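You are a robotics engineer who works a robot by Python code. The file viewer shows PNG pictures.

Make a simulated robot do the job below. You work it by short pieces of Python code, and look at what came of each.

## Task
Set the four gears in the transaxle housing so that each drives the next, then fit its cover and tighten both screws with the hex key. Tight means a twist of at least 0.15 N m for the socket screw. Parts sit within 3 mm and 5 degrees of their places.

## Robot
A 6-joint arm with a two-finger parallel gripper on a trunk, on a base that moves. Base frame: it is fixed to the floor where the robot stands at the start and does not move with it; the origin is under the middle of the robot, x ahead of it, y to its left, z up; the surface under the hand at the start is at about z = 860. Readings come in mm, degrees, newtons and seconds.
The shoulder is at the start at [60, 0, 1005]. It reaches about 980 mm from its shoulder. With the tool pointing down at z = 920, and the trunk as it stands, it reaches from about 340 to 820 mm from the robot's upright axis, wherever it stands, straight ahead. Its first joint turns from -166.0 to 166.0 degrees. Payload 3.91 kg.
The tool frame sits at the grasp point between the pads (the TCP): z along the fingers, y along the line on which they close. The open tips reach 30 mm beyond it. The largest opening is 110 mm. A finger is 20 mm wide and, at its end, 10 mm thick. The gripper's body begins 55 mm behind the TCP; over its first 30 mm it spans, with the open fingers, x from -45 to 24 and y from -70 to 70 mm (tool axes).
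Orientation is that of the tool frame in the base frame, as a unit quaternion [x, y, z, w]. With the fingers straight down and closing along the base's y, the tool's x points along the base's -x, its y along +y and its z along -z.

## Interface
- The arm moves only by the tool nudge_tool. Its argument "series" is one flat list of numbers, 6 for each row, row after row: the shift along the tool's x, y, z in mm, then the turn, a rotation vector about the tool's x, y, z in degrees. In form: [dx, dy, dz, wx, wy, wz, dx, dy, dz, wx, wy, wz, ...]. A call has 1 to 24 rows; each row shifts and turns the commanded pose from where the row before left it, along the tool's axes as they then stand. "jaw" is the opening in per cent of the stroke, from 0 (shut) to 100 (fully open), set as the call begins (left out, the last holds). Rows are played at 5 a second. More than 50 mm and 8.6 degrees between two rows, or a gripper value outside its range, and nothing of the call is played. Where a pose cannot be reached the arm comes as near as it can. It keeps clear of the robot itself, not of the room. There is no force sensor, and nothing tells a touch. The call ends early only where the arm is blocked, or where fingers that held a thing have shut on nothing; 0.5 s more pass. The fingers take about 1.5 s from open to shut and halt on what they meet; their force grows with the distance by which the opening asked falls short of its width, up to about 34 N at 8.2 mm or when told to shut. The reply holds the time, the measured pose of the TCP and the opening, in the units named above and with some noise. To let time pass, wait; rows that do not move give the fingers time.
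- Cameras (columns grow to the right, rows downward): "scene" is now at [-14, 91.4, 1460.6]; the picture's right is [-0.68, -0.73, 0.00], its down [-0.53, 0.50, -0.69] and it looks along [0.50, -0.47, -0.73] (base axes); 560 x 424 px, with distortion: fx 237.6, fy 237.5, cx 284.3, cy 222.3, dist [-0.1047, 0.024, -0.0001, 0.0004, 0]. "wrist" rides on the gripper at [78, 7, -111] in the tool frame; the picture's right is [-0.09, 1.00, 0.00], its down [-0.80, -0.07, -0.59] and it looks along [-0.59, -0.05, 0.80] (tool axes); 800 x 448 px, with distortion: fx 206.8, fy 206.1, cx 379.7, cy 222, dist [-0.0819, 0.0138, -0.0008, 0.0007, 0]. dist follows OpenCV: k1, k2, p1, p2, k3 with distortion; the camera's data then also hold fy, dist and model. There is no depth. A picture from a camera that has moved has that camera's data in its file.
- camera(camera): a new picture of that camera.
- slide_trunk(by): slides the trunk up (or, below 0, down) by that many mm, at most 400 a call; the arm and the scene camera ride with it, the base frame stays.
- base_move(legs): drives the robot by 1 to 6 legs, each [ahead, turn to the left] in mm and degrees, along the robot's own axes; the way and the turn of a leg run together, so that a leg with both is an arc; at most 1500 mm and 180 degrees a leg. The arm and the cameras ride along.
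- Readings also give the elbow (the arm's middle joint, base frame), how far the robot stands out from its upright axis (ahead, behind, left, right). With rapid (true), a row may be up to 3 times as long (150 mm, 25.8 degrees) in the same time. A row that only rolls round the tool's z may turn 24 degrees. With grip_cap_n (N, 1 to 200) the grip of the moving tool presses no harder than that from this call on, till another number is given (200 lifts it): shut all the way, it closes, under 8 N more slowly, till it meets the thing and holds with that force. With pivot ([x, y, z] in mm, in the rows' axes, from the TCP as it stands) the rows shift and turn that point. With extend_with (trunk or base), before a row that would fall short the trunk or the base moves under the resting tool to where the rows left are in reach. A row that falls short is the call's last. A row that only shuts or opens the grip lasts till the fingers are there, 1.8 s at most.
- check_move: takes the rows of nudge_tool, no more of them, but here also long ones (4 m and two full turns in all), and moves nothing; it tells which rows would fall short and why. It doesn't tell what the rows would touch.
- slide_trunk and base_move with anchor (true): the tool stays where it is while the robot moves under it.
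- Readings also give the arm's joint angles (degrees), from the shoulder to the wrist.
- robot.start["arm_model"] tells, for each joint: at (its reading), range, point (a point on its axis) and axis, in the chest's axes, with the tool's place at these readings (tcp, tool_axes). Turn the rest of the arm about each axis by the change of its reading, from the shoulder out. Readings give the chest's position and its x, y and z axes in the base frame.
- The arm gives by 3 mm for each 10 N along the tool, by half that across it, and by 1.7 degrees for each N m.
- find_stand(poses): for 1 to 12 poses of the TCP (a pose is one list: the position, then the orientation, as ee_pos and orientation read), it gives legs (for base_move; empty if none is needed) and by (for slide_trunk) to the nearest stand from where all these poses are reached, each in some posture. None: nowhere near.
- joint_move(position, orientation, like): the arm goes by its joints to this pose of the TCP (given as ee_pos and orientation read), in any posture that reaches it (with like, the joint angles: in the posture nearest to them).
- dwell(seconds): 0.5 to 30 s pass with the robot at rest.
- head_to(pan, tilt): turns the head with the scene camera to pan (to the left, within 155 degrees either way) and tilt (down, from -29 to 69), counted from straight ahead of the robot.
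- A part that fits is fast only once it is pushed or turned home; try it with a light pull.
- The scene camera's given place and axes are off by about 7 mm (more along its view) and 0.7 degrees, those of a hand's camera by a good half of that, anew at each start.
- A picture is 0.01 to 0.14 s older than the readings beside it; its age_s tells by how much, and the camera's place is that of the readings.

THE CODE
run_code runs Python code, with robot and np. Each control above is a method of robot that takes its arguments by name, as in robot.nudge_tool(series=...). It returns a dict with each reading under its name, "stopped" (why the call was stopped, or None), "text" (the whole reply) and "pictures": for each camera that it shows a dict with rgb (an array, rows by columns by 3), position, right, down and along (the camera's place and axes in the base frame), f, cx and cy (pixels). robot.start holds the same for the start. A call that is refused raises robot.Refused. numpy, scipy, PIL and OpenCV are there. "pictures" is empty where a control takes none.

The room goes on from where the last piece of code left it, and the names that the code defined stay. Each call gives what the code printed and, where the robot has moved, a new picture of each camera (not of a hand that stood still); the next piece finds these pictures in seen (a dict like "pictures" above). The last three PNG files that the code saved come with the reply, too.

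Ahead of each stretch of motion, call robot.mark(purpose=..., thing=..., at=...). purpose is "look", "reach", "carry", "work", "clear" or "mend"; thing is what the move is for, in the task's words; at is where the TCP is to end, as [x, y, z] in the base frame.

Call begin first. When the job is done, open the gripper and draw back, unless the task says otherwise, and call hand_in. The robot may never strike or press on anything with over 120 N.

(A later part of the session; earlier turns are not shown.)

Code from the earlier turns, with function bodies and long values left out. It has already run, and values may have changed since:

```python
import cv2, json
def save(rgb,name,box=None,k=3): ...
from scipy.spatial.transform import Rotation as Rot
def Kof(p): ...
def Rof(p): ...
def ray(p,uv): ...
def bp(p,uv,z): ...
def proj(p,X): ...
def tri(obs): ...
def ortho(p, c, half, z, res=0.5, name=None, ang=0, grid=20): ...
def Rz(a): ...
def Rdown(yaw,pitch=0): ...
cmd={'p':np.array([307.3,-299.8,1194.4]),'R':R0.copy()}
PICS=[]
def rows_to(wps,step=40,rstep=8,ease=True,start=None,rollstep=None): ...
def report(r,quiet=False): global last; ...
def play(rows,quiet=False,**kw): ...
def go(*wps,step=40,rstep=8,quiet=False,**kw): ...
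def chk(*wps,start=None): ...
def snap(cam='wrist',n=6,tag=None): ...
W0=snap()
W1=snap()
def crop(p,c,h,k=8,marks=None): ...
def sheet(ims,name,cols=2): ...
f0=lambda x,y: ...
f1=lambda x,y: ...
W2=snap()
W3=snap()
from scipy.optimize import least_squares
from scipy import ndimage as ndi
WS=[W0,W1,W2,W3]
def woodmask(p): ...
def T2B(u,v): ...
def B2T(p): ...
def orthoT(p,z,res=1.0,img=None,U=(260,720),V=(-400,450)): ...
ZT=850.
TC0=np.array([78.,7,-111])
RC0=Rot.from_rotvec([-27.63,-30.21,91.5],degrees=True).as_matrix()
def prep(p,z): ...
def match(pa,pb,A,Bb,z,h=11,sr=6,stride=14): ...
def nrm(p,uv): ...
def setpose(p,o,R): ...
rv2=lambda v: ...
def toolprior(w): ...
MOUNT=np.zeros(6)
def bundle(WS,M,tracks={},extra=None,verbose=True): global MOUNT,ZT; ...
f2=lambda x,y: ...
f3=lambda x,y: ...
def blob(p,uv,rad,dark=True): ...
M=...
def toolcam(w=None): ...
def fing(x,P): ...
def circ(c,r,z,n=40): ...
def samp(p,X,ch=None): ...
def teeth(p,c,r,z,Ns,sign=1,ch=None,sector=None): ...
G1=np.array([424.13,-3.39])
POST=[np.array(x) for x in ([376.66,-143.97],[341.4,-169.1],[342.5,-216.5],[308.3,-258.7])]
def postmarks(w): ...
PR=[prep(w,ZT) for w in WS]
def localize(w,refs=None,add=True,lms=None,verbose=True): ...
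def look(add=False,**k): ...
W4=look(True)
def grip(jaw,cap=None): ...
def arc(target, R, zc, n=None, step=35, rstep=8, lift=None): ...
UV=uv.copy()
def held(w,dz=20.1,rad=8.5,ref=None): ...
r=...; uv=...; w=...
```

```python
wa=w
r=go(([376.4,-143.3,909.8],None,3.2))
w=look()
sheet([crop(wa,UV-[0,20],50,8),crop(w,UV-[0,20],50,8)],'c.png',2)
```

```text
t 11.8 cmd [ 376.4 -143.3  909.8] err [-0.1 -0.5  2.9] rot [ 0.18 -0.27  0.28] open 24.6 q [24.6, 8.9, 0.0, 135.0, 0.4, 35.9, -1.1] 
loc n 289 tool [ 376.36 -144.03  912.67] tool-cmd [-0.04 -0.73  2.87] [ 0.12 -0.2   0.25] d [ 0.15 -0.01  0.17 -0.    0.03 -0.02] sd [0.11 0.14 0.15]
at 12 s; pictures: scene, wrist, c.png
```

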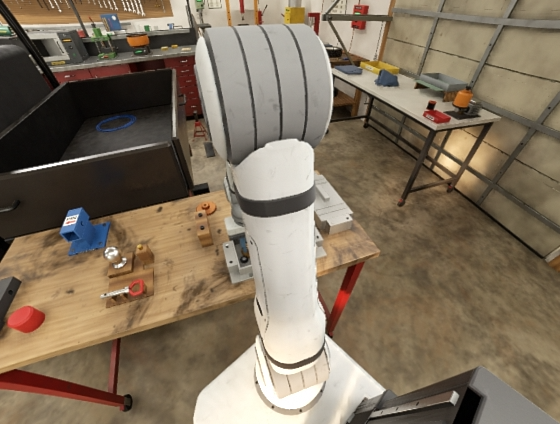

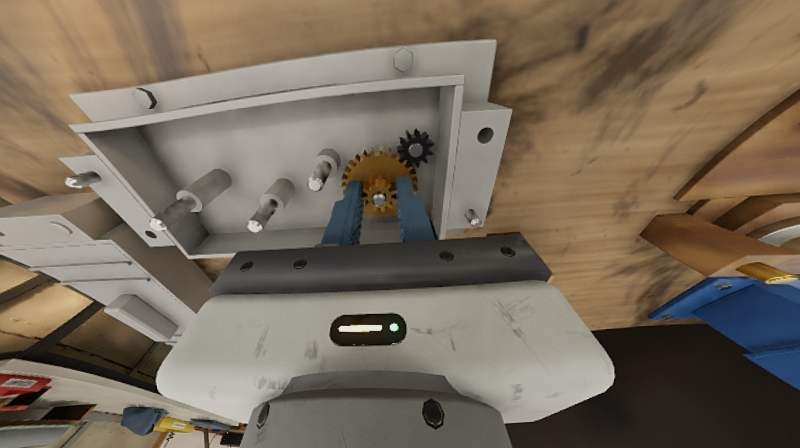

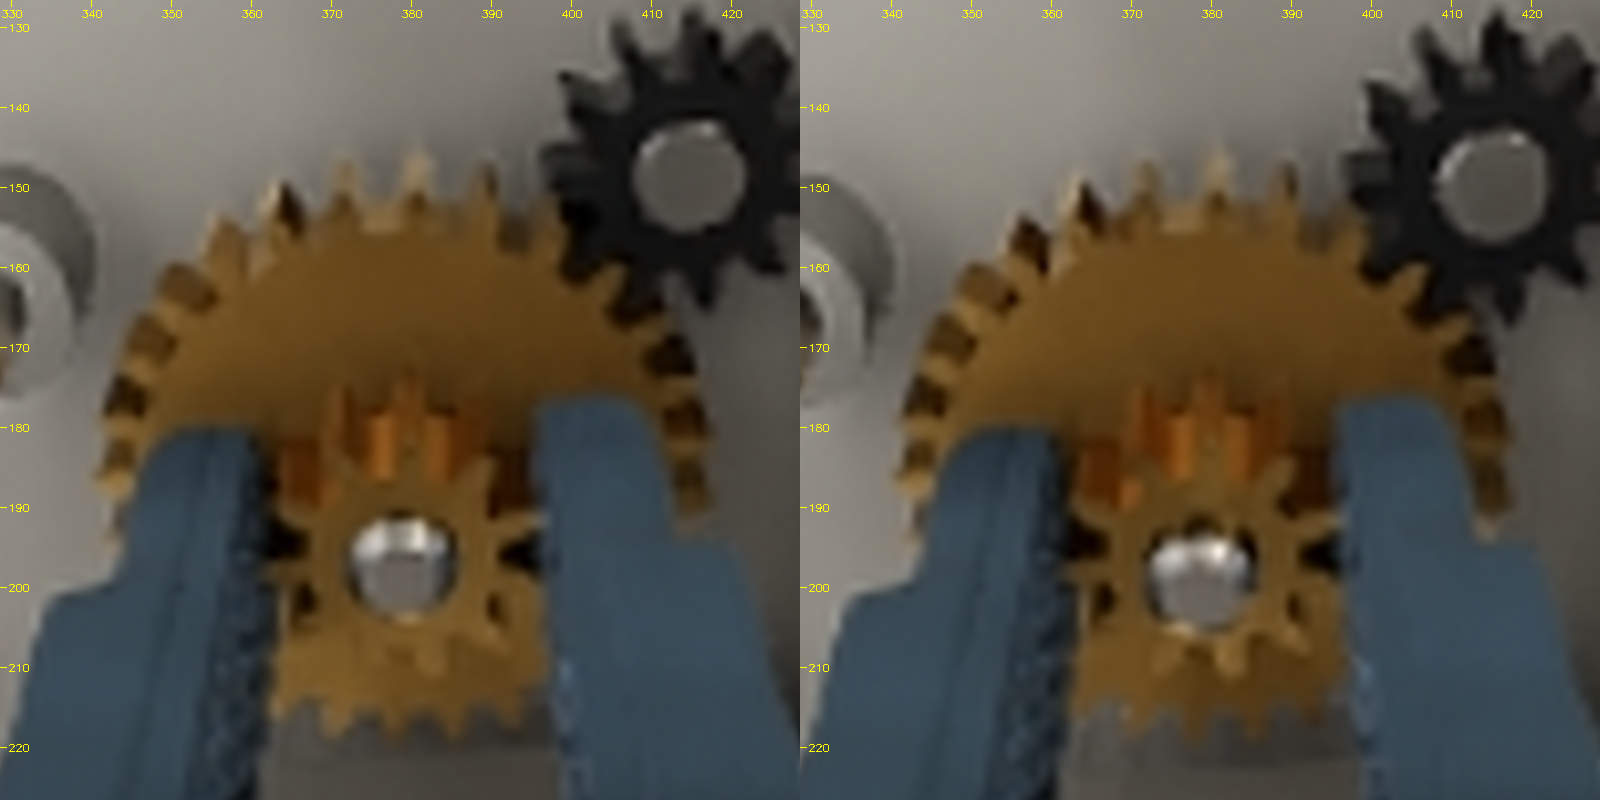

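```python
g2a=bp(W1,blob(W1,f1(598,881),3),881.4); g2b=bp(W0,blob(W0,f0(436,795),2.5),881.4); print(g2a,g2b)
G2=(g2a[:2]+g2b[:2])/2
for w in (W0,W1): print(teeth(w,G2,32,869,range(29,38)),teeth(w,G2,11,881.4,range(9,14)))
robot.mark(purpose='clear',thing='first gear',at=[376.4,-143.3,965])
r=grip(40)
w=look(); print(teeth(w,POST[0],11,893,[11]))
robot.mark(purpose='reach',thing='second gear',at=[G2[0],G2[1],901])
r=go(*arc([G2[0],G2[1],938],Rdown(-24),975,step=45))
W5=look(True)
uv=blob(W5,proj(W5,np.r_[G2,881.4]),7); print(bp(W5,uv,881.4), tri([(W5,uv),(W1,blob(W1,f1(598,881),3))]))
sheet([crop(W5,uv-[0,10],50,9)],'c.png',1)
```

```text
[ 559.83379896 -376.75020196  881.4       ] [ 560.3097071  -376.86034702  881.4       ]
[(30, np.float64(0.58), np.float64(10.12)), (31, np.float64(0.57), np.float64(10.07))] [(12, np.float64(0.71), np.float64(4.53)), (9, np.float64(0.68), np.float64(35.85))]
[(33, np.float64(1.95), np.float64(7.61)), (32, np.float64(1.4), np.float64(3.86))] [(12, np.float64(3.13), np.float64(3.03)), (11, np.float64(1.68), np.float64(23.99))]
t 12.5 cmd [ 376.4 -143.3  909.8] err [ 0.3 -0.4  1.6] rot [-0.2   0.16  0.28] open 43.7 q [24.4, 9.0, 0.0, 135.0, -0.4, 36.0, -0.3] 
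loc n 293 tool [ 375.55 -144.59  912.27] tool-cmd [-0.85 -1.29  2.47] [-0.16  0.12  0.25] d [-0.33 -0.73 -0.    0.01 -0.03  0.01] sd [0.11 0.13 0.16]
[(11, np.float64(8.47), np.float64(17.33))]
t 15.2 cmd [ 560.1 -376.8  938. ] err [ 0.7 -1.6 -0.1] rot [-0.2   0.16  0.23] open 43.7 q [37.0, 39.8, 0.0, 79.0, -0.3, 61.1, -13.1] 
loc n 80 tool [ 559.41 -377.78  937.22] tool-cmd [-0.66 -0.97 -0.78] [-0.2   0.19  0.18] d [-0.81  0.48 -0.34 -0.01  0.03 -0.03] sd [0.11 0.12 0.21]
[ 559.99667062 -376.44413885  881.4       ] (array([ 559.7175569 , -376.44578   ,  881.77784831]), [array([-0.2, -0.1]), array([0.1, 0. ])])
at 15 s; pictures: scene, wrist, c.png
```

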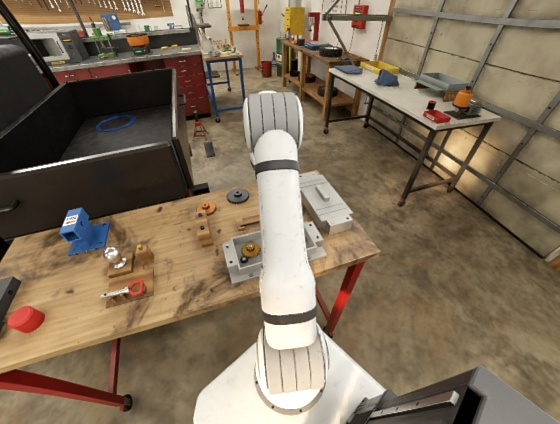

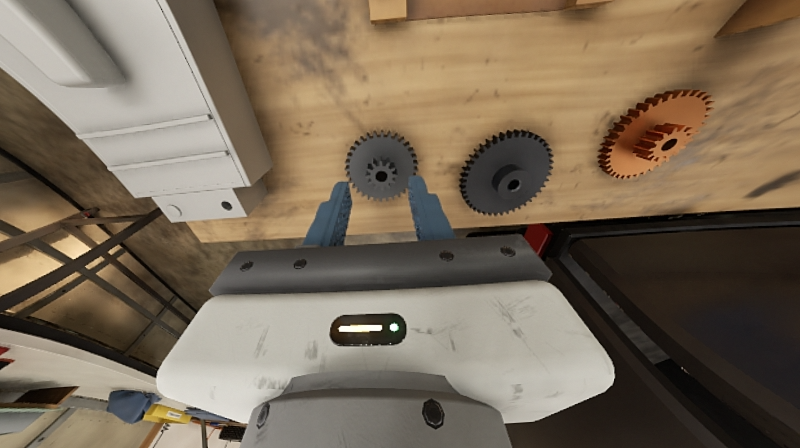

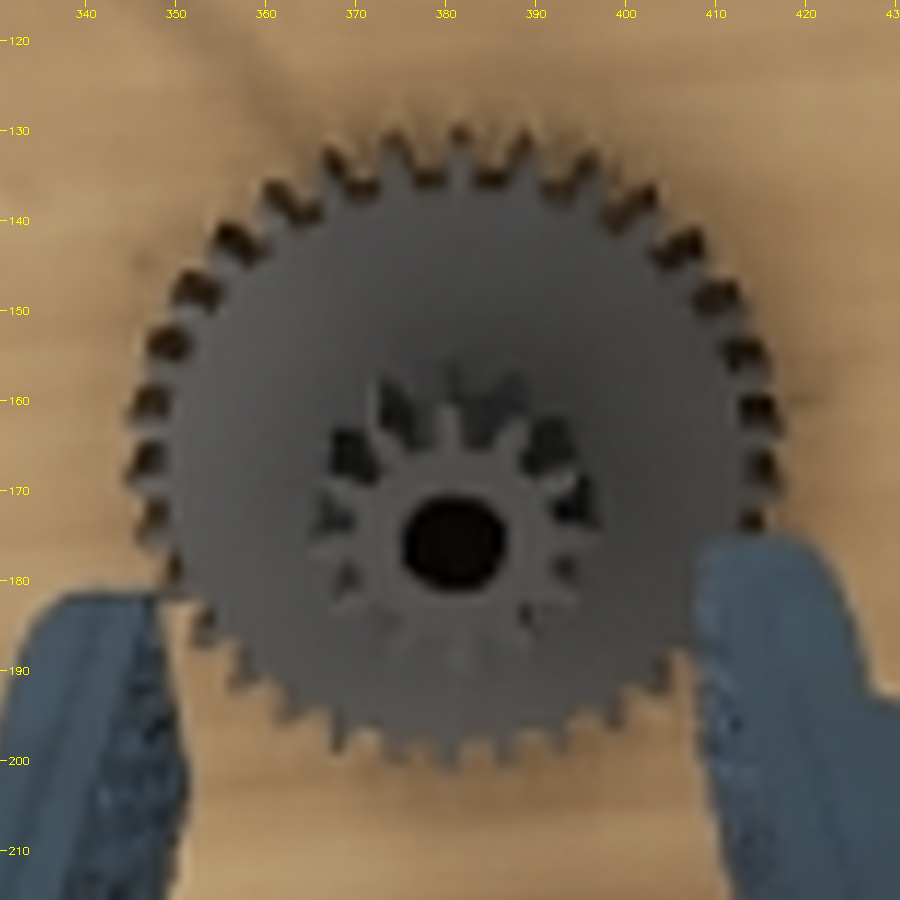

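```python
G2=bp(W5,uv,881.5)[:2]
u4=blob(W5,(514,185),6.5); u3=blob(W5,(669.5,145),8)
G4=bp(W5,u4,881.5)[:2]; G3=bp(W5,u3,881.5)[:2]; print(G2,G3,G4)
np.set_printoptions(legacy='1.25',suppress=True)
for z in (868,869,870): print(z,teeth(W5,G2,31.5,z,range(29,38)),teeth(W5,G3,34.5,z,range(32,40)),teeth(W5,G4,41,z,range(37,47)))
print(teeth(W5,G2,12,881.5,range(9,15)),teeth(W5,G3,12,881.5,range(9,16)))
sheet([ortho(W5,c,50,869,0.18,grid=10) for c in (G2,G3,G4)],'g.png',3)
```

```text
[ 559.95786814 -376.4223778 ] [ 647.82771209 -146.35082811] [ 622.83048003 -275.2789199 ]
868 [(31, 8.61, 10.94), (32, 4.25, 4.76)] [(36, 16.55, 2.28), (34, 6.82, 4.43)] [(41, 10.99, 4.5), (44, 2.6, 5.31)]
869 [(31, 7.52, 10.79), (32, 5.0, 4.58)] [(37, 9.13, 8.84), (35, 9.04, 0.74)] [(41, 13.14, 4.52), (43, 3.92, 5.37)]
870 [(31, 5.87, 10.57), (33, 5.48, 8.59)] [(36, 5.75, 7.52), (34, 5.27, 9.87)] [(41, 11.55, 4.51), (40, 7.23, 4.0)]
[(12, 9.23, 4.13), (11, 4.95, 23.8)] [(13, 17.84, 10.92), (12, 8.36, 21.95)]
at 15 s; pictures: g.png
```

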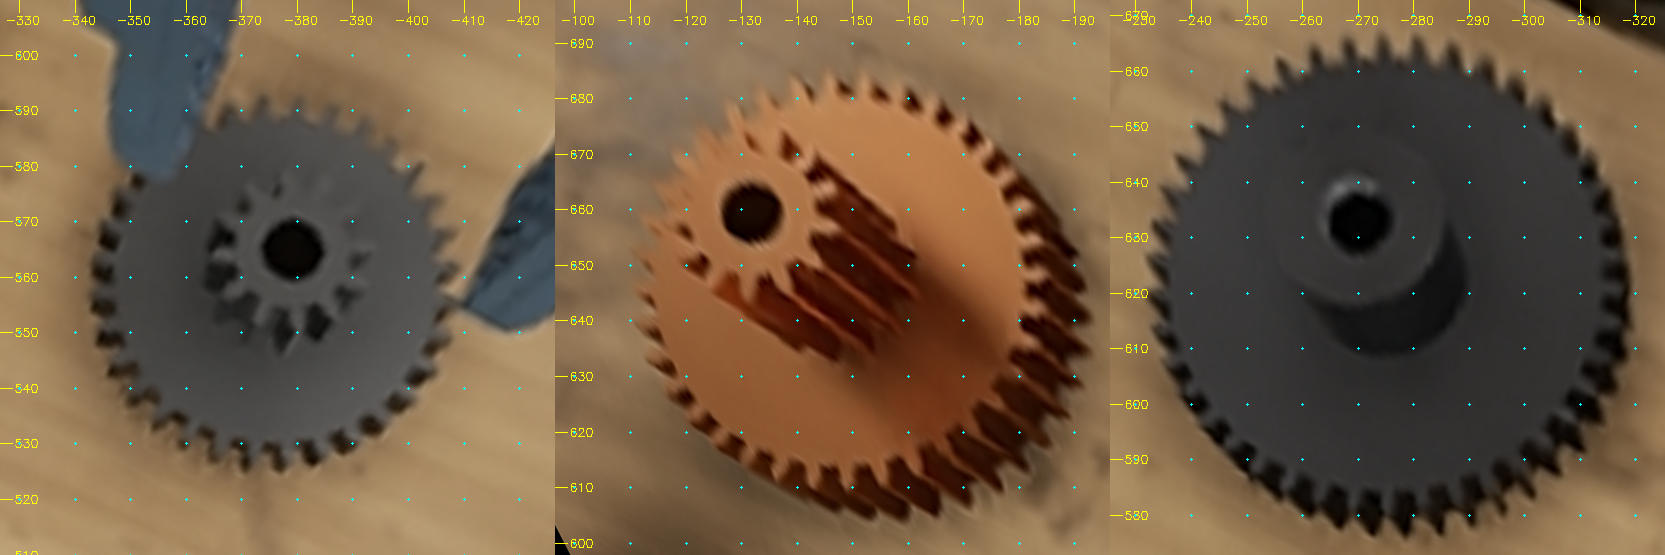

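```python
def unwrap(p,c,N,z,ph=None,gam=0.7):
    a=np.radians(np.arange(0,360,0.225)); rr=np.arange(N+6,N-7,-0.13); A,Rr=np.meshgrid(a,rr)
    uv=proj(p,np.c_[(c[0]+Rr*np.cos(A)).ravel(),(c[1]+Rr*np.sin(A)).ravel(),np.full(A.size,z)]).astype(np.float32)
    im=cv2.remap(p['rgb'],uv[:,0].reshape(A.shape),uv[:,1].reshape(A.shape),cv2.INTER_CUBIC); im=(255*(im/255)**gam).astype(np.uint8)
    if ph is not None:
        for k in range(N):
            q=int(((ph+k*360/N)%360)/0.225); cv2.line(im,(q,int(4/0.13)),(q,int(6/0.13)),(0,255,0),1)
    for d in range(0,360,30): cv2.putText(im,str(d),(int(d/0.225),96),0,0.35,(255,255,0),1)
    return im
def facech(p,c,r,z):
    uv=proj(p,circ(c,r,z,60)); col=np.median(p['rgb'][uv[:,1].round().astype(int),uv[:,0].round().astype(int)],0)
    return lambda im:np.exp(-0.5*(np.linalg.norm(im-col,axis=2)/30)**2)*100
print(teeth(W5,G2,31,869,range(29,38),ch=facech(W5,G2,26,869)),teeth(W5,G3,34,869,range(32,39),ch=facech(W5,G3,29,869)),teeth(W5,G4,40,869,range(38,45),ch=facech(W5,G4,35,869)))
sheet([unwrap(W5,G2,32,869,4.58),unwrap(W5,G2,12,881.5,4.13),unwrap(W5,G3,35,869,0.74),unwrap(W5,G4,41,869,4.52-180/41),unwrap(W3,G1,28,869,12.1)],'u.png',1)
```

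```text
[(32, 18.58, 4.03), (33, 7.31, 8.79)] [(37, 6.73, 7.93), (35, 6.56, 9.99)] [(42, 20.57, 0.65), (41, 7.21, 4.22)]
at 15 s; pictures: u.png
```

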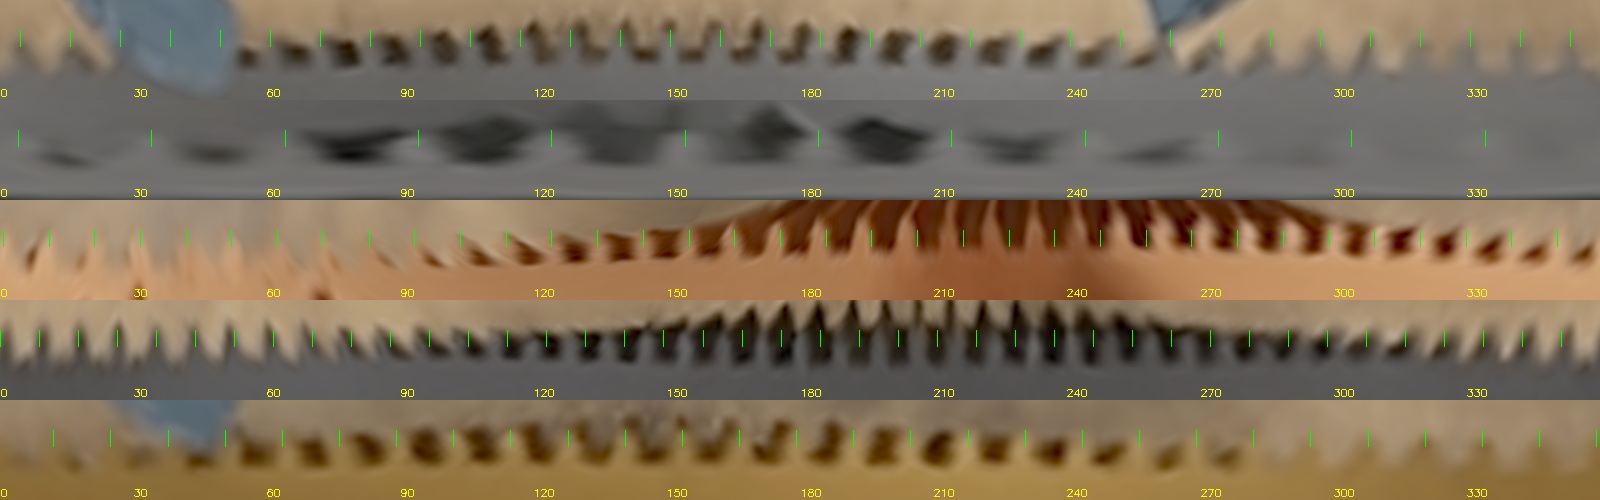

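```python
def meshphase(pa,Na,pha,pb,Nb):
    al=np.degrees(np.arctan2(*(pb-pa)[::-1])); gap=((pha-al)/(360/Na)+0.5)
    return (al+180-gap*360/Nb)%(360/Nb)
print(meshphase(POST[0],11,17.3,POST[1],32))
r=go(([G2[0]+.6,G2[1]+.9,912],Rdown(-40.9),14),([G2[0]+.6,G2[1]+.9,902.6],None,10))
w=look(True); print('gear in tool',(w['tR'].T@(np.r_[G2,881.5]-w['tp'])).round(2))
r=grip(0,22)
w=look(); DZ=w['tp'][2]-881.5; UV=blob(w,proj(w,np.r_[G2,881.5]),8.5); uv,c=held(w,DZ)
print(teeth(w,c,31,869,[32],ch=facech(w,c,26,869)),teeth(w,c,12,881.5,[12]))
wp=[p for p in PICS if p['cam']=='wrist' and abs(p['cp'][1]+143.6)<1]
def postmarks(w):
    return proj(w,np.vstack([np.vstack([circ(c,8.5,869.5+12*i,30),circ(c,5,869.5+12*i,16),circ(c,3.2,898+12*i,10)]) for i,c in enumerate(POST)]))
sheet([crop(q,proj(q,np.r_[POST[i],884+12*i]),29,9,postmarks(q)) for q in (wp[0],wp[3]) for i in range(1,4)],'p.png',3)
```

```text
7.97626482982718
t 16.4 cmd [ 560.6 -375.5  902.6] err [ 2.3 -1.9 -0.3] rot [ 0.    0.   -0.32] open 43.7 q [36.9, 42.0, 0.0, 80.9, -0.1, 57.1, 4.2] 
code7:22: RuntimeWarning: overflow encountered in cast
  c=(X-p['position'])@Rof(p); uv=proj(p,X).astype(np.float32)
loc n 129 tool [ 560.12 -376.06  901.79] tool-cmd [-0.44 -0.54 -0.81] [-0.01  0.05 -0.2 ] d [-1.71  1.44 -0.56 -0.02  0.06  0.04] sd [0.07 0.08 0.11]
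gear in tool [-0.13 -0.36 20.29]
t 17.9 cmd [ 560.6 -375.5  902.6] err [ 2.7 -1.9 -0.7] rot [ 0.04  0.11 -0.32] open 26.6 q [36.9, 42.1, 0.0, 80.8, -0.1, 57.1, 4.3] 
loc n 211 tool [ 560.53 -376.04  901.41] tool-cmd [-0.03 -0.52 -1.19] [ 0.   0.1 -0.2] d [-1.68  1.46 -0.54 -0.02  0.05  0.04] sd [0.06 0.07 0.09]
hole uv [378.58 196.53] shift [0. 0.] centre [ 560.39 -375.97  881.5 ] 
[(32, 13.2, 3.89)] [(12, 8.43, 3.62)]
at 18 s; pictures: scene, wrist, p.png
```

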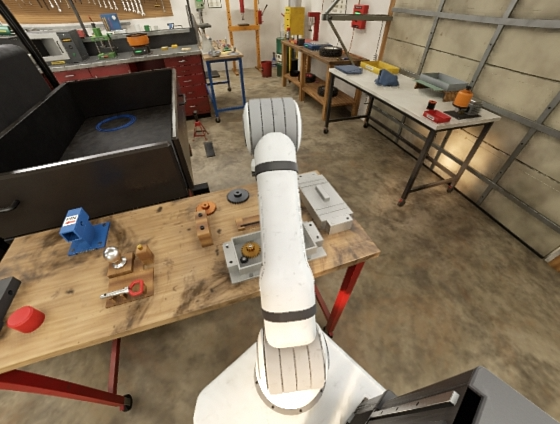

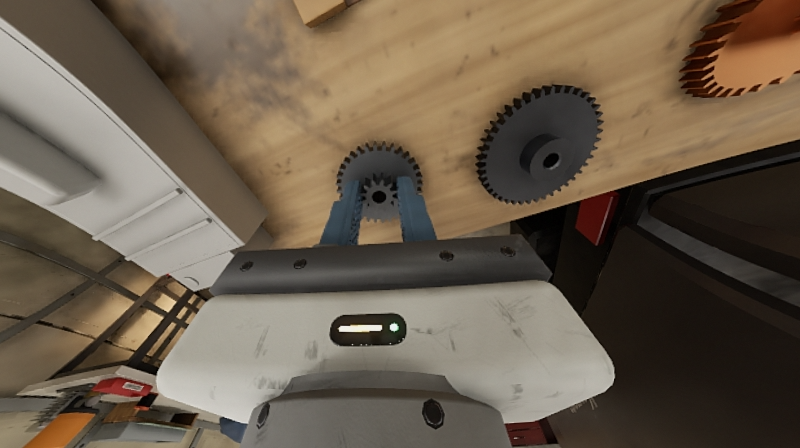

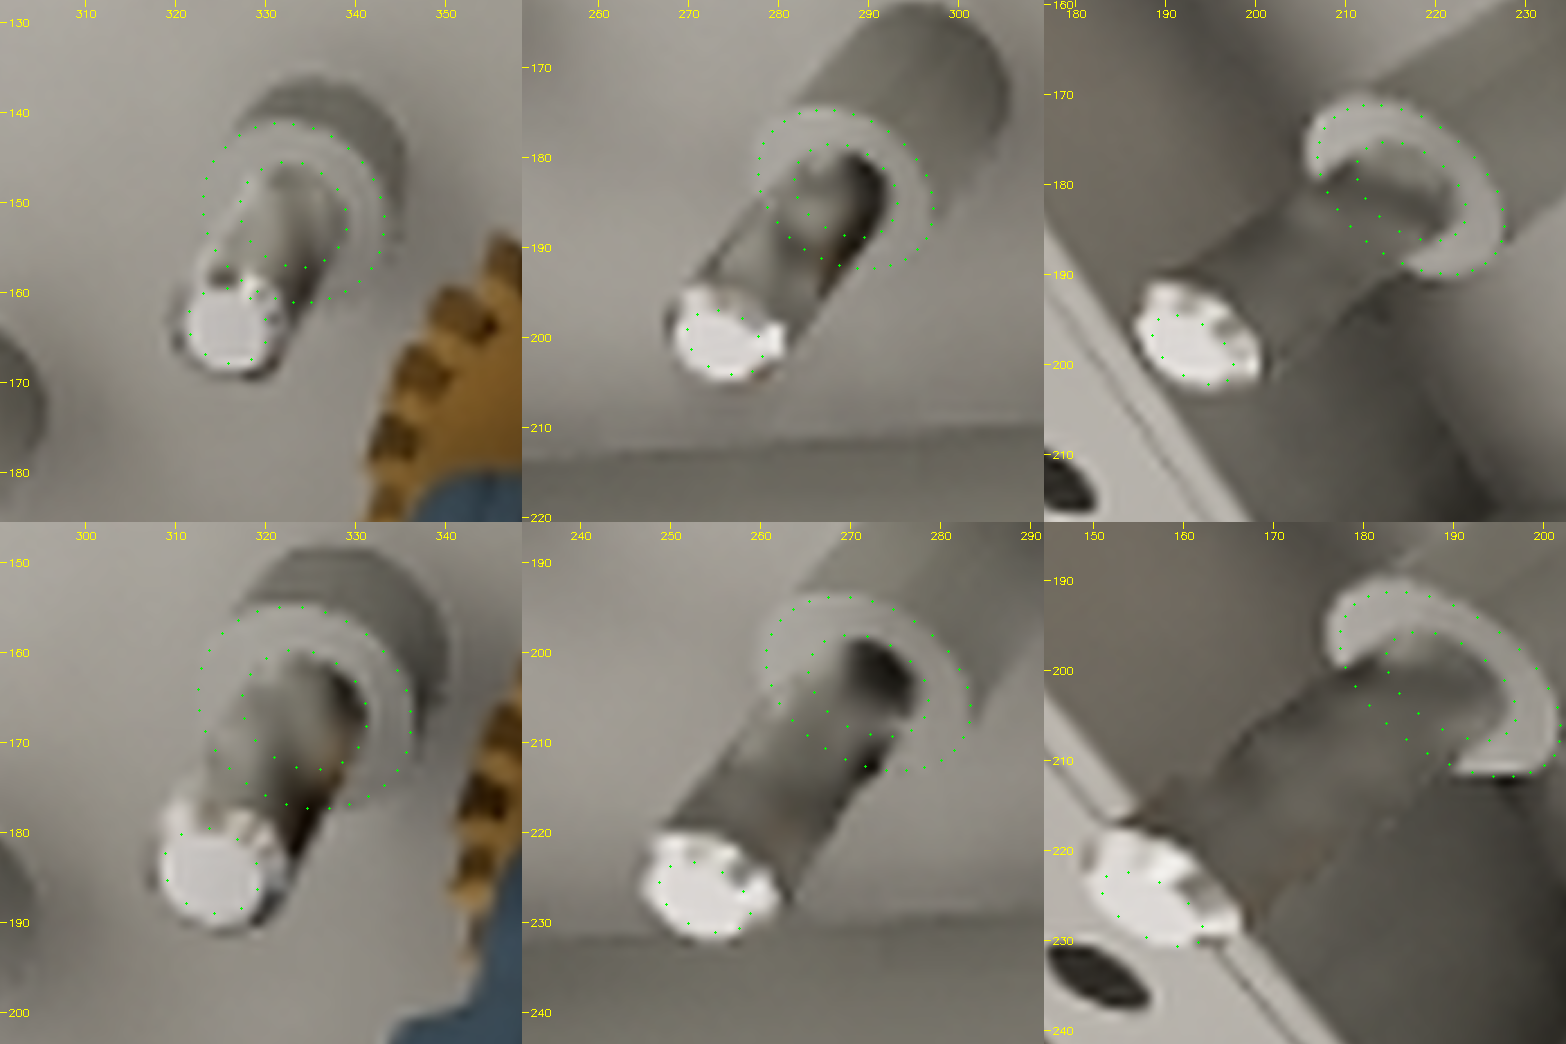

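```python
import warnings; warnings.filterwarnings('ignore')
robot.mark(purpose='carry',thing='second gear',at=[341.4,-169.1,924.5])
r=go(*arc([341.4,-168.4,958],Rdown(-40.9+4.0),987,step=42))
w=look(); uv,c=held(w,DZ,ref=POST[1])
print(teeth(w,c,31,c[2]-12.5,[32],ch=facech(w,c,26,c[2]-12.5)),teeth(w,c,12,c[2],[12]),teeth(w,POST[0],11,893,[11]))
sheet([crop(w,uv,70,7,postmarks(w))],'c.png',1)
```

```text
t 21.2 cmd [ 341.4 -168.4  958. ] err [-0.6 -0.3  0.5] rot [-0.07  0.14  0.07] open 26.6 q [30.9, 0.9, 0.0, 135.2, -0.2, 44.0, 6.0] 
loc n 428 tool [ 340.99 -168.72  958.67] tool-cmd [-0.41 -0.32  0.67] [0.   0.17 0.16] d [ 0.   -0.16 -0.3   0.03 -0.01  0.05] sd [0.04 0.1  0.02]
hole uv [378.61 196.46] shift [ 0.04 -0.07] centre [ 340.8  -168.6   938.76] off [-0.6  0.5]
[(32, 8.16, 8.47)] [(12, 7.4, 8.04)] [(11, 3.1, 15.73)]
at 21 s; pictures: scene, wrist, c.png
```

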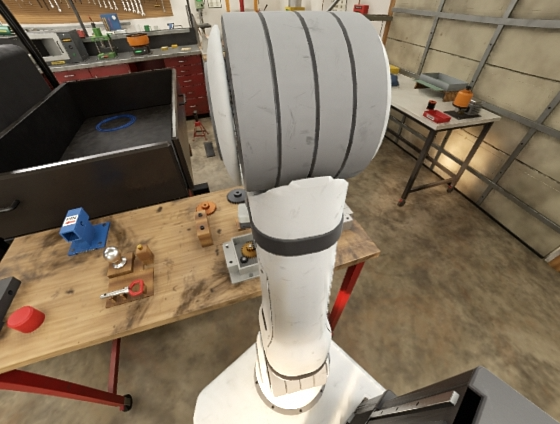

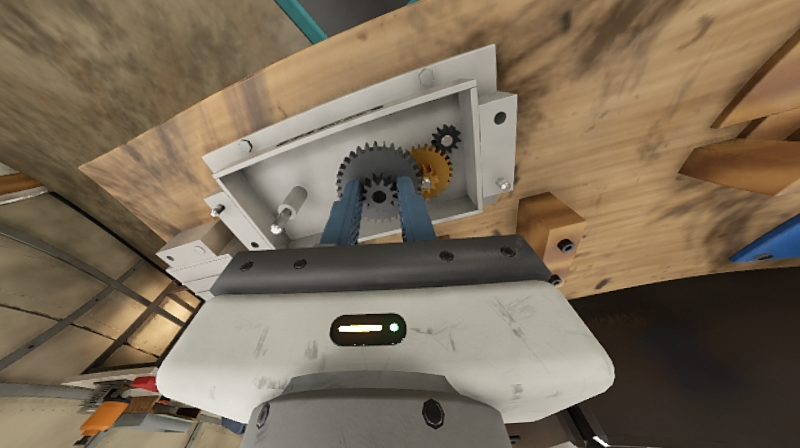

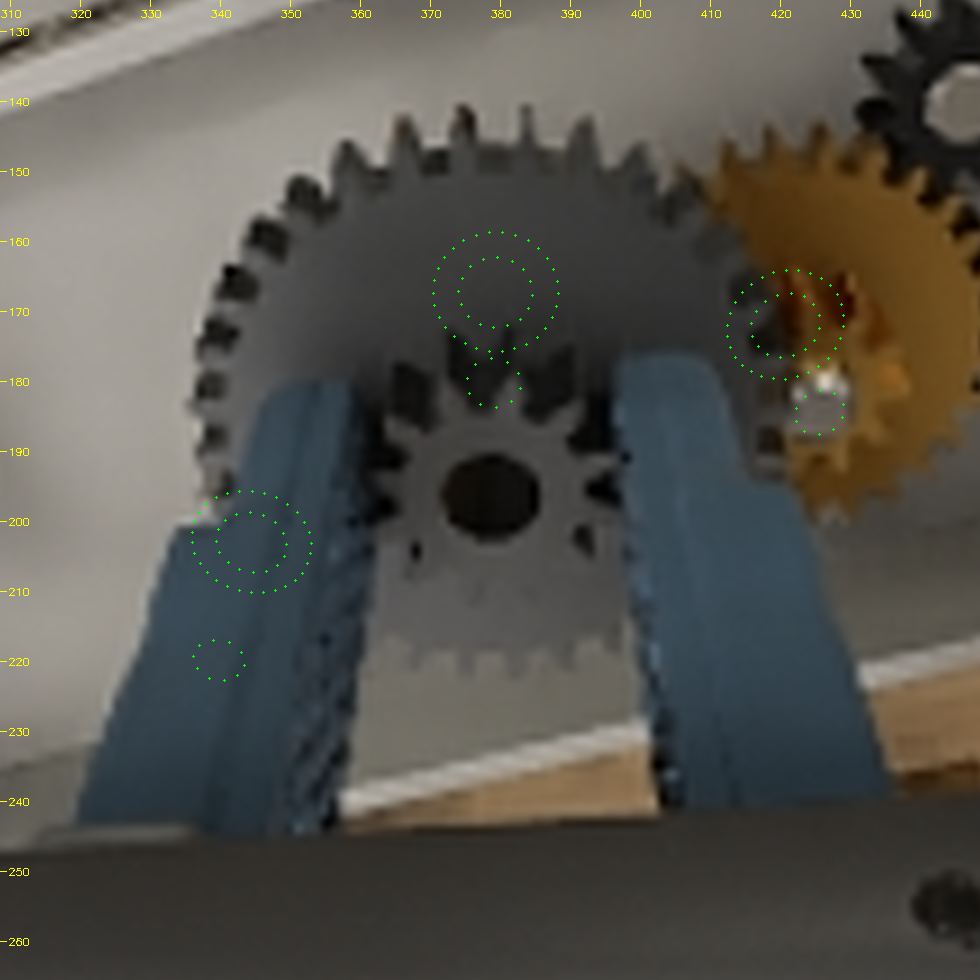

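```python
xy=[341.95,-168.85]
r=go((xy+[954],Rdown(-37.2),5),(xy+[940],None,6),(xy+[933],None,3.5))
w=look(); uv,c=held(w,DZ,ref=POST[1]); wa=w
if w['tp'][2]-cmd['p'][2]<1.2:
    r=go((xy+[923.2],None,3.5)); w=look()
sheet([crop(wa,UV-[-10,20],58,7),crop(w,UV-[-10,20],58,7)],'c.png',2)
```

```text
t 22.8 cmd [ 342.  -168.8  933. ] err [-0.1 -0.8  1.7] rot [0.07 0.22 0.  ] open 26.6 q [31.0, 4.1, 0.0, 136.6, -0.2, 39.5, 6.4] 
loc n 313 tool [ 341.92 -169.44  933.74] tool-cmd [-0.03 -0.59  0.74] [ 0.03  0.24 -0.02] d [ 0.71 -0.47 -0.19 -0.05 -0.    0.02] sd [0.05 0.11 0.02]
hole uv [378.8  198.41] shift [0.22 1.88] centre [ 342.99 -170.3   913.83] off [ 1.59 -1.2 ]
t 23.6 cmd [ 342.  -168.8  923.2] err [-0.6  0.3  1.9] rot [-0.07  0.15  0.  ] open 26.7 q [31.0, 5.2, 0.0, 137.2, -0.2, 37.8, 6.5] 
loc n 277 tool [ 341.87 -169.41  924.91] tool-cmd [-0.08 -0.56  1.71] [-0.02  0.16 -0.04] d [ 0.9  -0.92 -0.43  0.02 -0.02 -0.03] sd [0.06 0.11 0.02]
at 24 s; pictures: scene, wrist, c.png
```

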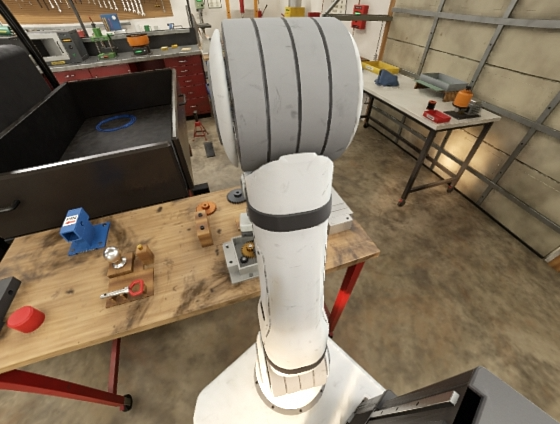

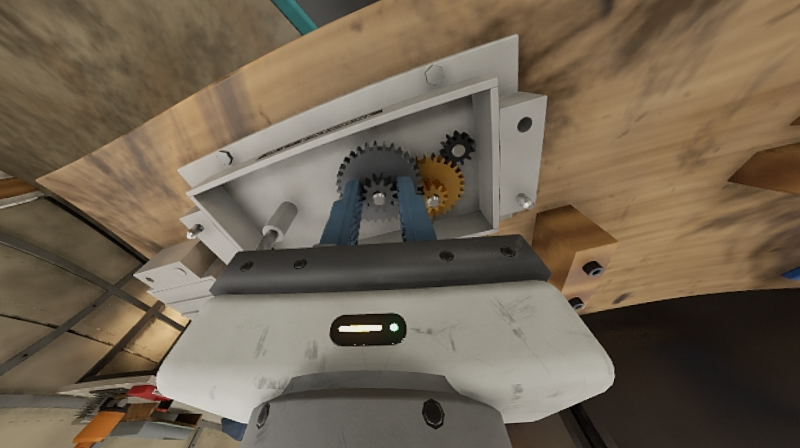

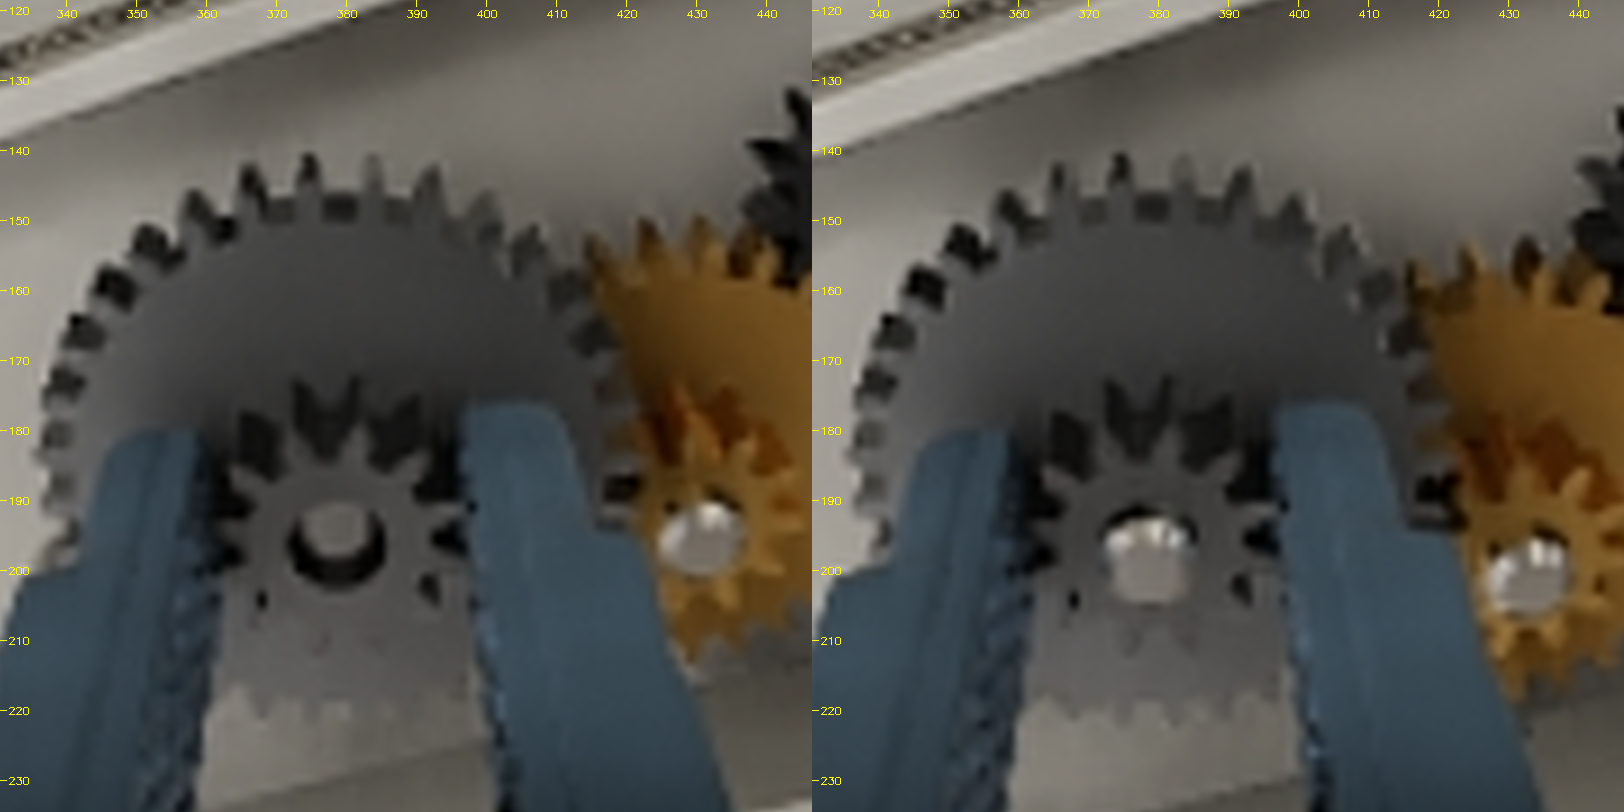

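```python
robot.mark(purpose='clear',thing='second gear',at=xy+[975])
r=grip(40)
w=look(); PH2=teeth(w,POST[1],12,905,[12])[0][2]; print(PH2,teeth(w,POST[1],31,892.5,[32],ch=facech(w,POST[1],26,892.5)))
robot.mark(purpose='reach',thing='third gear',at=[G3[0],G3[1],902])
r=go(*arc([G3[0]+.4,G3[1]+.8,940],Rdown(-24),985,step=45))
W6=look(True)
uv=blob(W6,proj(W6,np.r_[G3,881.4]),7); print(bp(W6,uv,881.5), tri([(W6,uv),(W5,u3)]))
G3=bp(W6,uv,881.5)[:2]
t=teeth(W6,G3,34.5,869,range(33,39),ch=facech(W6,G3,29,869)); t2=teeth(W6,G3,13,881.5,range(11,15)); print(t,t2)
sheet([crop(W6,uv-[0,10],50,9)],'c.png',1)
sheet([unwrap(W6,G3,t[0][0],869,t[0][2]),unwrap(W6,G3,t2[0][0],881.5,t2[0][2])],'u.png',1)
```

```text
t 24.3 cmd [ 342.  -168.8  923.2] err [-1.6 -2.3  0.3] rot [-0.18  0.18 -0.1 ] open 42.9 q [31.0, 5.2, 0.0, 137.3, -0.5, 37.6, 6.7] 
loc n 269 tool [ 340.85 -170.62  923.86] tool-cmd [-1.1  -1.77  0.66] [-0.16  0.24 -0.1 ] d [ 0.35  0.24 -0.43 -0.01  0.04  0.04] sd [0.06 0.11 0.02]
8.71 [(32, 10.23, 7.96)]
t 27.2 cmd [ 648.2 -145.6  940. ] err [ 0.8 -0.8  1.1] rot [-0.11  0.02 -0.01] open 43.4 q [13.9, 36.7, 0.0, 84.0, 0.0, 59.3, 10.1] 
loc n 306 tool [ 647.43 -146.15  941.03] tool-cmd [-0.8  -0.6   1.03] [ 0.01  0.14 -0.  ] d [-0.95 -0.09 -0.16  0.07  0.04 -0.01] sd [0.08 0.1  0.05]
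[ 648.11355587 -146.21462255  881.5       ] (array([ 648.05819603, -146.19892052,  881.38145784]), [array([-0. , -0.1]), array([-0. ,  0.1])])
[(36, 16.96, 2.27), (37, 6.67, 6.68)] [(13, 5.77, 10.93), (12, 3.54, 0.26)]
at 27 s; pictures: scene, wrist, c.png, u.png
```

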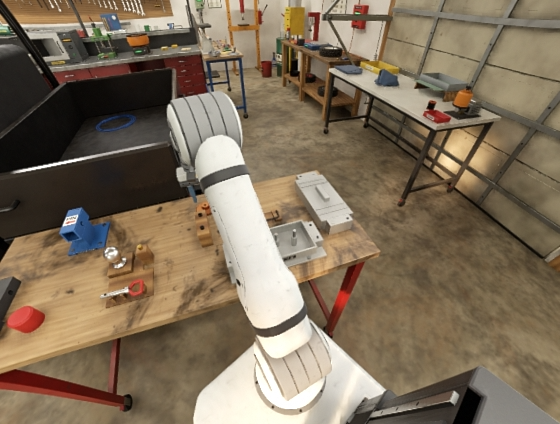

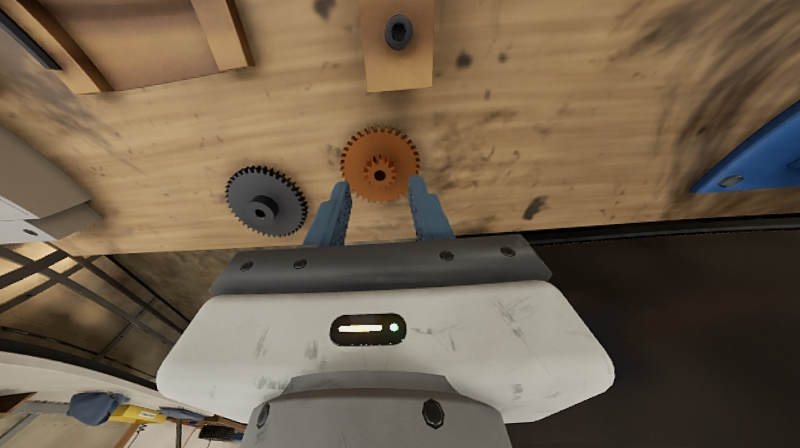

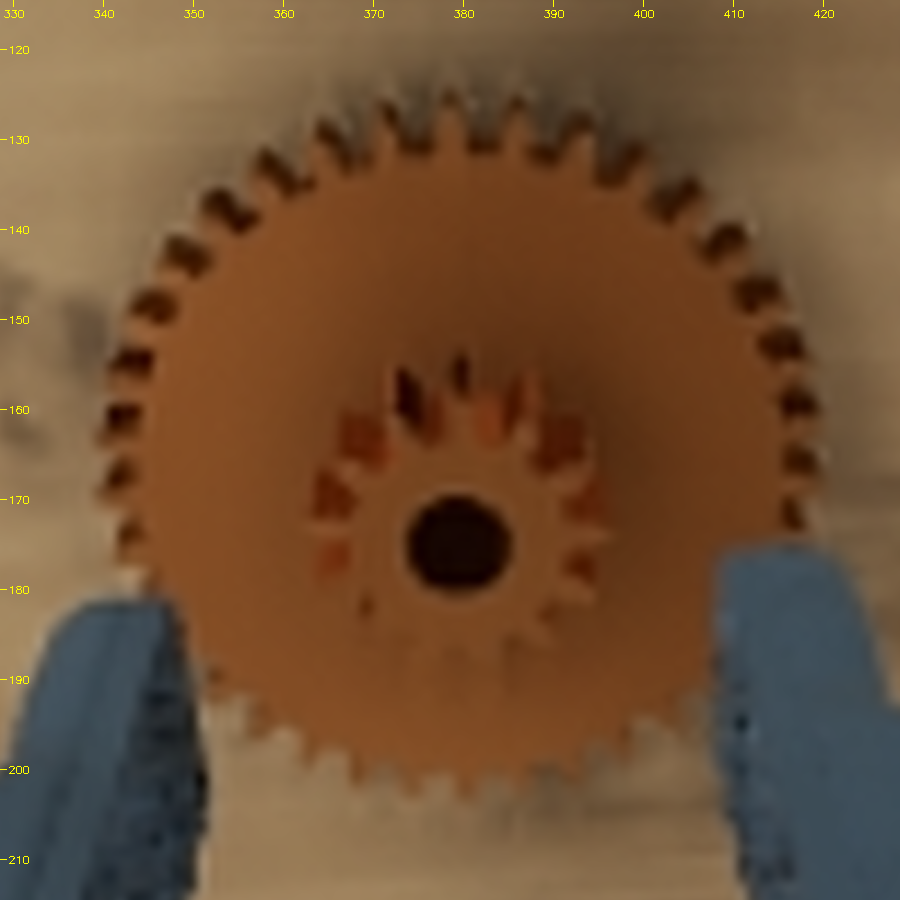

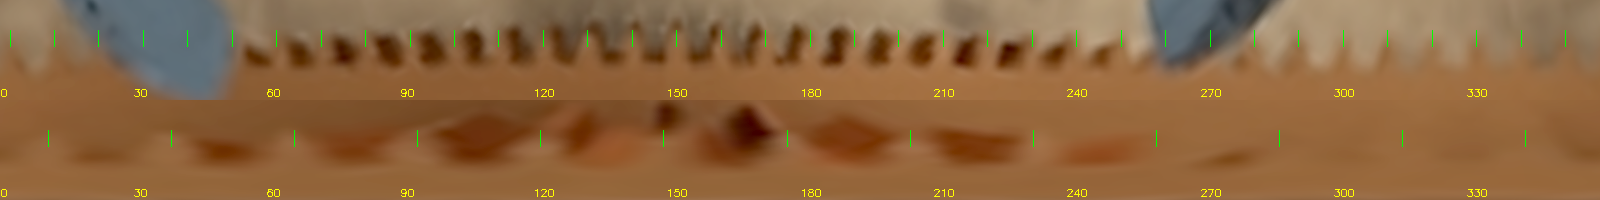

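```python
from scipy.optimize import minimize
def edgefit(ws,c,z,r0,half=70,fixz=True,sign=-1,both=False):
    # camera-facing rim of a raised disc: brighter inside
    pts=[]
    for w in ws:
        a0=np.degrees(np.arctan2(*(w['position'][:2]-c)[::-1]))
        for a in np.radians(a0+np.arange(-half,half+1,8)):
            rr=np.arange(r0-1.8,r0+1.81,0.05); X=np.c_[c[0]+rr*np.cos(a),c[1]+rr*np.sin(a),np.full(len(rr),z)]
            g=np.gradient(ndi.gaussian_filter1d(samp(w,X),4))*sign
            if both: g=abs(g)
            k=g.argmax()
            if 3<k<len(rr)-4 and g[k]>0.35: pts.append(X[k,:2])
    pts=np.array(pts); so=least_squares(lambda x:np.linalg.norm(pts-x[:2],axis=1)-x[2],np.r_[c,r0],loss='cauchy',f_scale=0.2)
    return so.x.round(2),len(pts),np.median(abs(so.fun)).round(2)
wq=[p for p in PICS if p['cam']=='wrist' and abs(p['cp'][1]+168.6)<1 and 'tp' in p]
for i,ws in ((1,[W2,W3]+wp),(2,[W2,W3]+wp),(3,[W1,W2]+wp+wq)):
    print(i,[edgefit(ws,POST[i],z+12*i,8.5,100) for z in (869,869.5)])
YG=10.9+360/13*2-90; print(YG)
r=go(([G3[0]+.8,G3[1]+.6,912],Rdown(YG),14),([G3[0]+.8,G3[1]+.6,901.6],None,11))
w=look(True); print('gear in tool',(w['tR'].T@(np.r_[G3,881.5]-w['tp'])).round(2))
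r=grip(0,22)
w=look(); DZ=w['tp'][2]-881.5; ZG=w['tp'][2]; UV=blob(w,proj(w,np.r_[G3,881.5]),8.5); uv,c=held(w,DZ)
print(teeth(w,c,34.5,869,[36],ch=facech(w,c,29,869)),teeth(w,c,13,881.5,[13]),meshphase(POST[1],12,8.0,POST[2],36))
```

```text
1 [(array([ 341.51, -169.23,    8.77]), 152, 0.17), (array([ 341.44, -169.08,    8.8 ]), 147, 0.14)]
2 [(array([ 342.23, -217.23,    8.83]), 161, 0.16), (array([ 342.17, -216.85,    8.84]), 159, 0.16)]
3 [(array([ 307.62, -259.45,    8.94]), 276, 0.17), (array([ 307.62, -258.91,    8.92]), 278, 0.17)]
-23.715384615384608
t 28.4 cmd [ 648.9 -145.6  901.6] err [-0.3  1.4  0. ] rot [ 0.02  0.11 -0.3 ] open 43.4 q [13.8, 39.4, 0.0, 85.9, 0.0, 54.8, 10.2] 
loc n 407 tool [ 647.79 -145.24  901.73] tool-cmd [-1.12  0.37  0.13] [ 0.    0.16 -0.31] d [-0.65 -0.57  0.05 -0.04  0.07 -0.05] sd [0.04 0.05 0.02]
gear in tool [-0.74 -0.74 20.23]
t 30.2 cmd [ 648.9 -145.6  901.6] err [0.1 1.  0.3] rot [0.02 0.11 0.17] open 28.8 q [13.8, 39.5, 0.0, 85.7, -0.1, 54.9, 9.7] 
loc n 596 tool [ 648.3  -145.71  902.03] tool-cmd [-0.62 -0.1   0.43] [0.   0.18 0.17] d [-0.88 -1.22  0.36 -0.05  0.04 -0.05] sd [0.03 0.05 0.02]
hole uv [378.48 196.39] shift [0. 0.] centre [ 648.29 -145.86  881.5 ] 
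[(36, 11.82, 2.39)] [(13, 6.8, 10.69)] 4.105880364209725
at 30 s; pictures: scene, wrist
```

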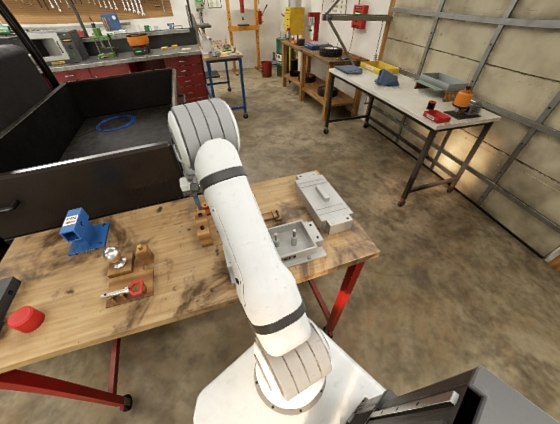

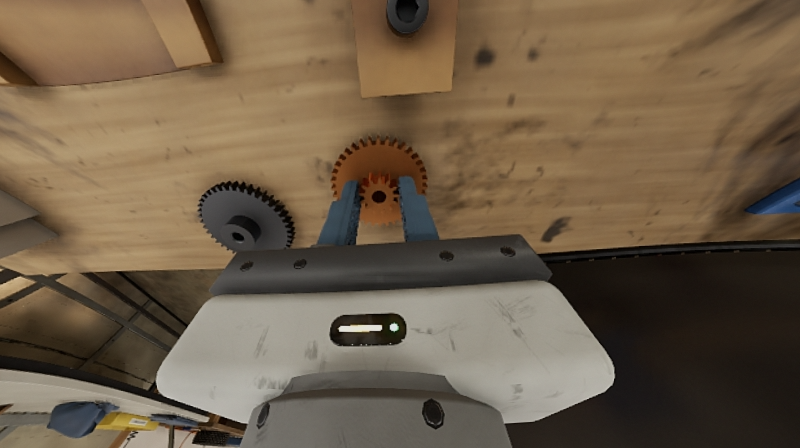

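```python
POST[1]=np.array([341.5,-169.2]); POST[2]=np.array([342.25,-217.15]); POST[3]=np.array([307.6,-259.6])
robot.mark(purpose='carry',thing='third gear',at=[342.2,-217.1,937.5])
YP=YG+1.8
r=go(*arc([342.5,-216.6,970],Rdown(YP),1000,step=42))
w=look(); uv,c=held(w,DZ,ref=POST[2])
print(teeth(w,c,34.5,c[2]-12.5,[36],ch=facech(w,c,29,c[2]-12.5)),teeth(w,c,13,c[2],[13]),teeth(w,POST[1],12,905,[12]),meshphase(POST[1],12,8.0,POST[2],36))
sheet([crop(w,uv,70,7,postmarks(w))],'c.png',1)
```

```text
t 33.3 cmd [ 342.5 -216.6  970. ] err [-0.1 -0.2 -2.1] rot [0.04 0.22 0.01] open 28.8 q [37.5, 3.5, 0.0, 130.1, 0.0, 46.6, -15.6] 
loc n 508 tool [ 341.86 -216.33  968.68] tool-cmd [-0.64  0.27 -1.32] [0.16 0.17 0.04] d [ 0.2   0.63 -0.09  0.06 -0.05  0.04] sd [0.06 0.11 0.04]
hole uv [378.46 196.34] shift [-0.02 -0.05] centre [ 341.82 -216.41  948.15] off [-0.43  0.74]
[(36, 11.65, 4.14)] [(13, 7.64, 12.8)] [(12, 6.98, 9.47)] 3.5281426707080072
at 33 s; pictures: scene, wrist, c.png
```

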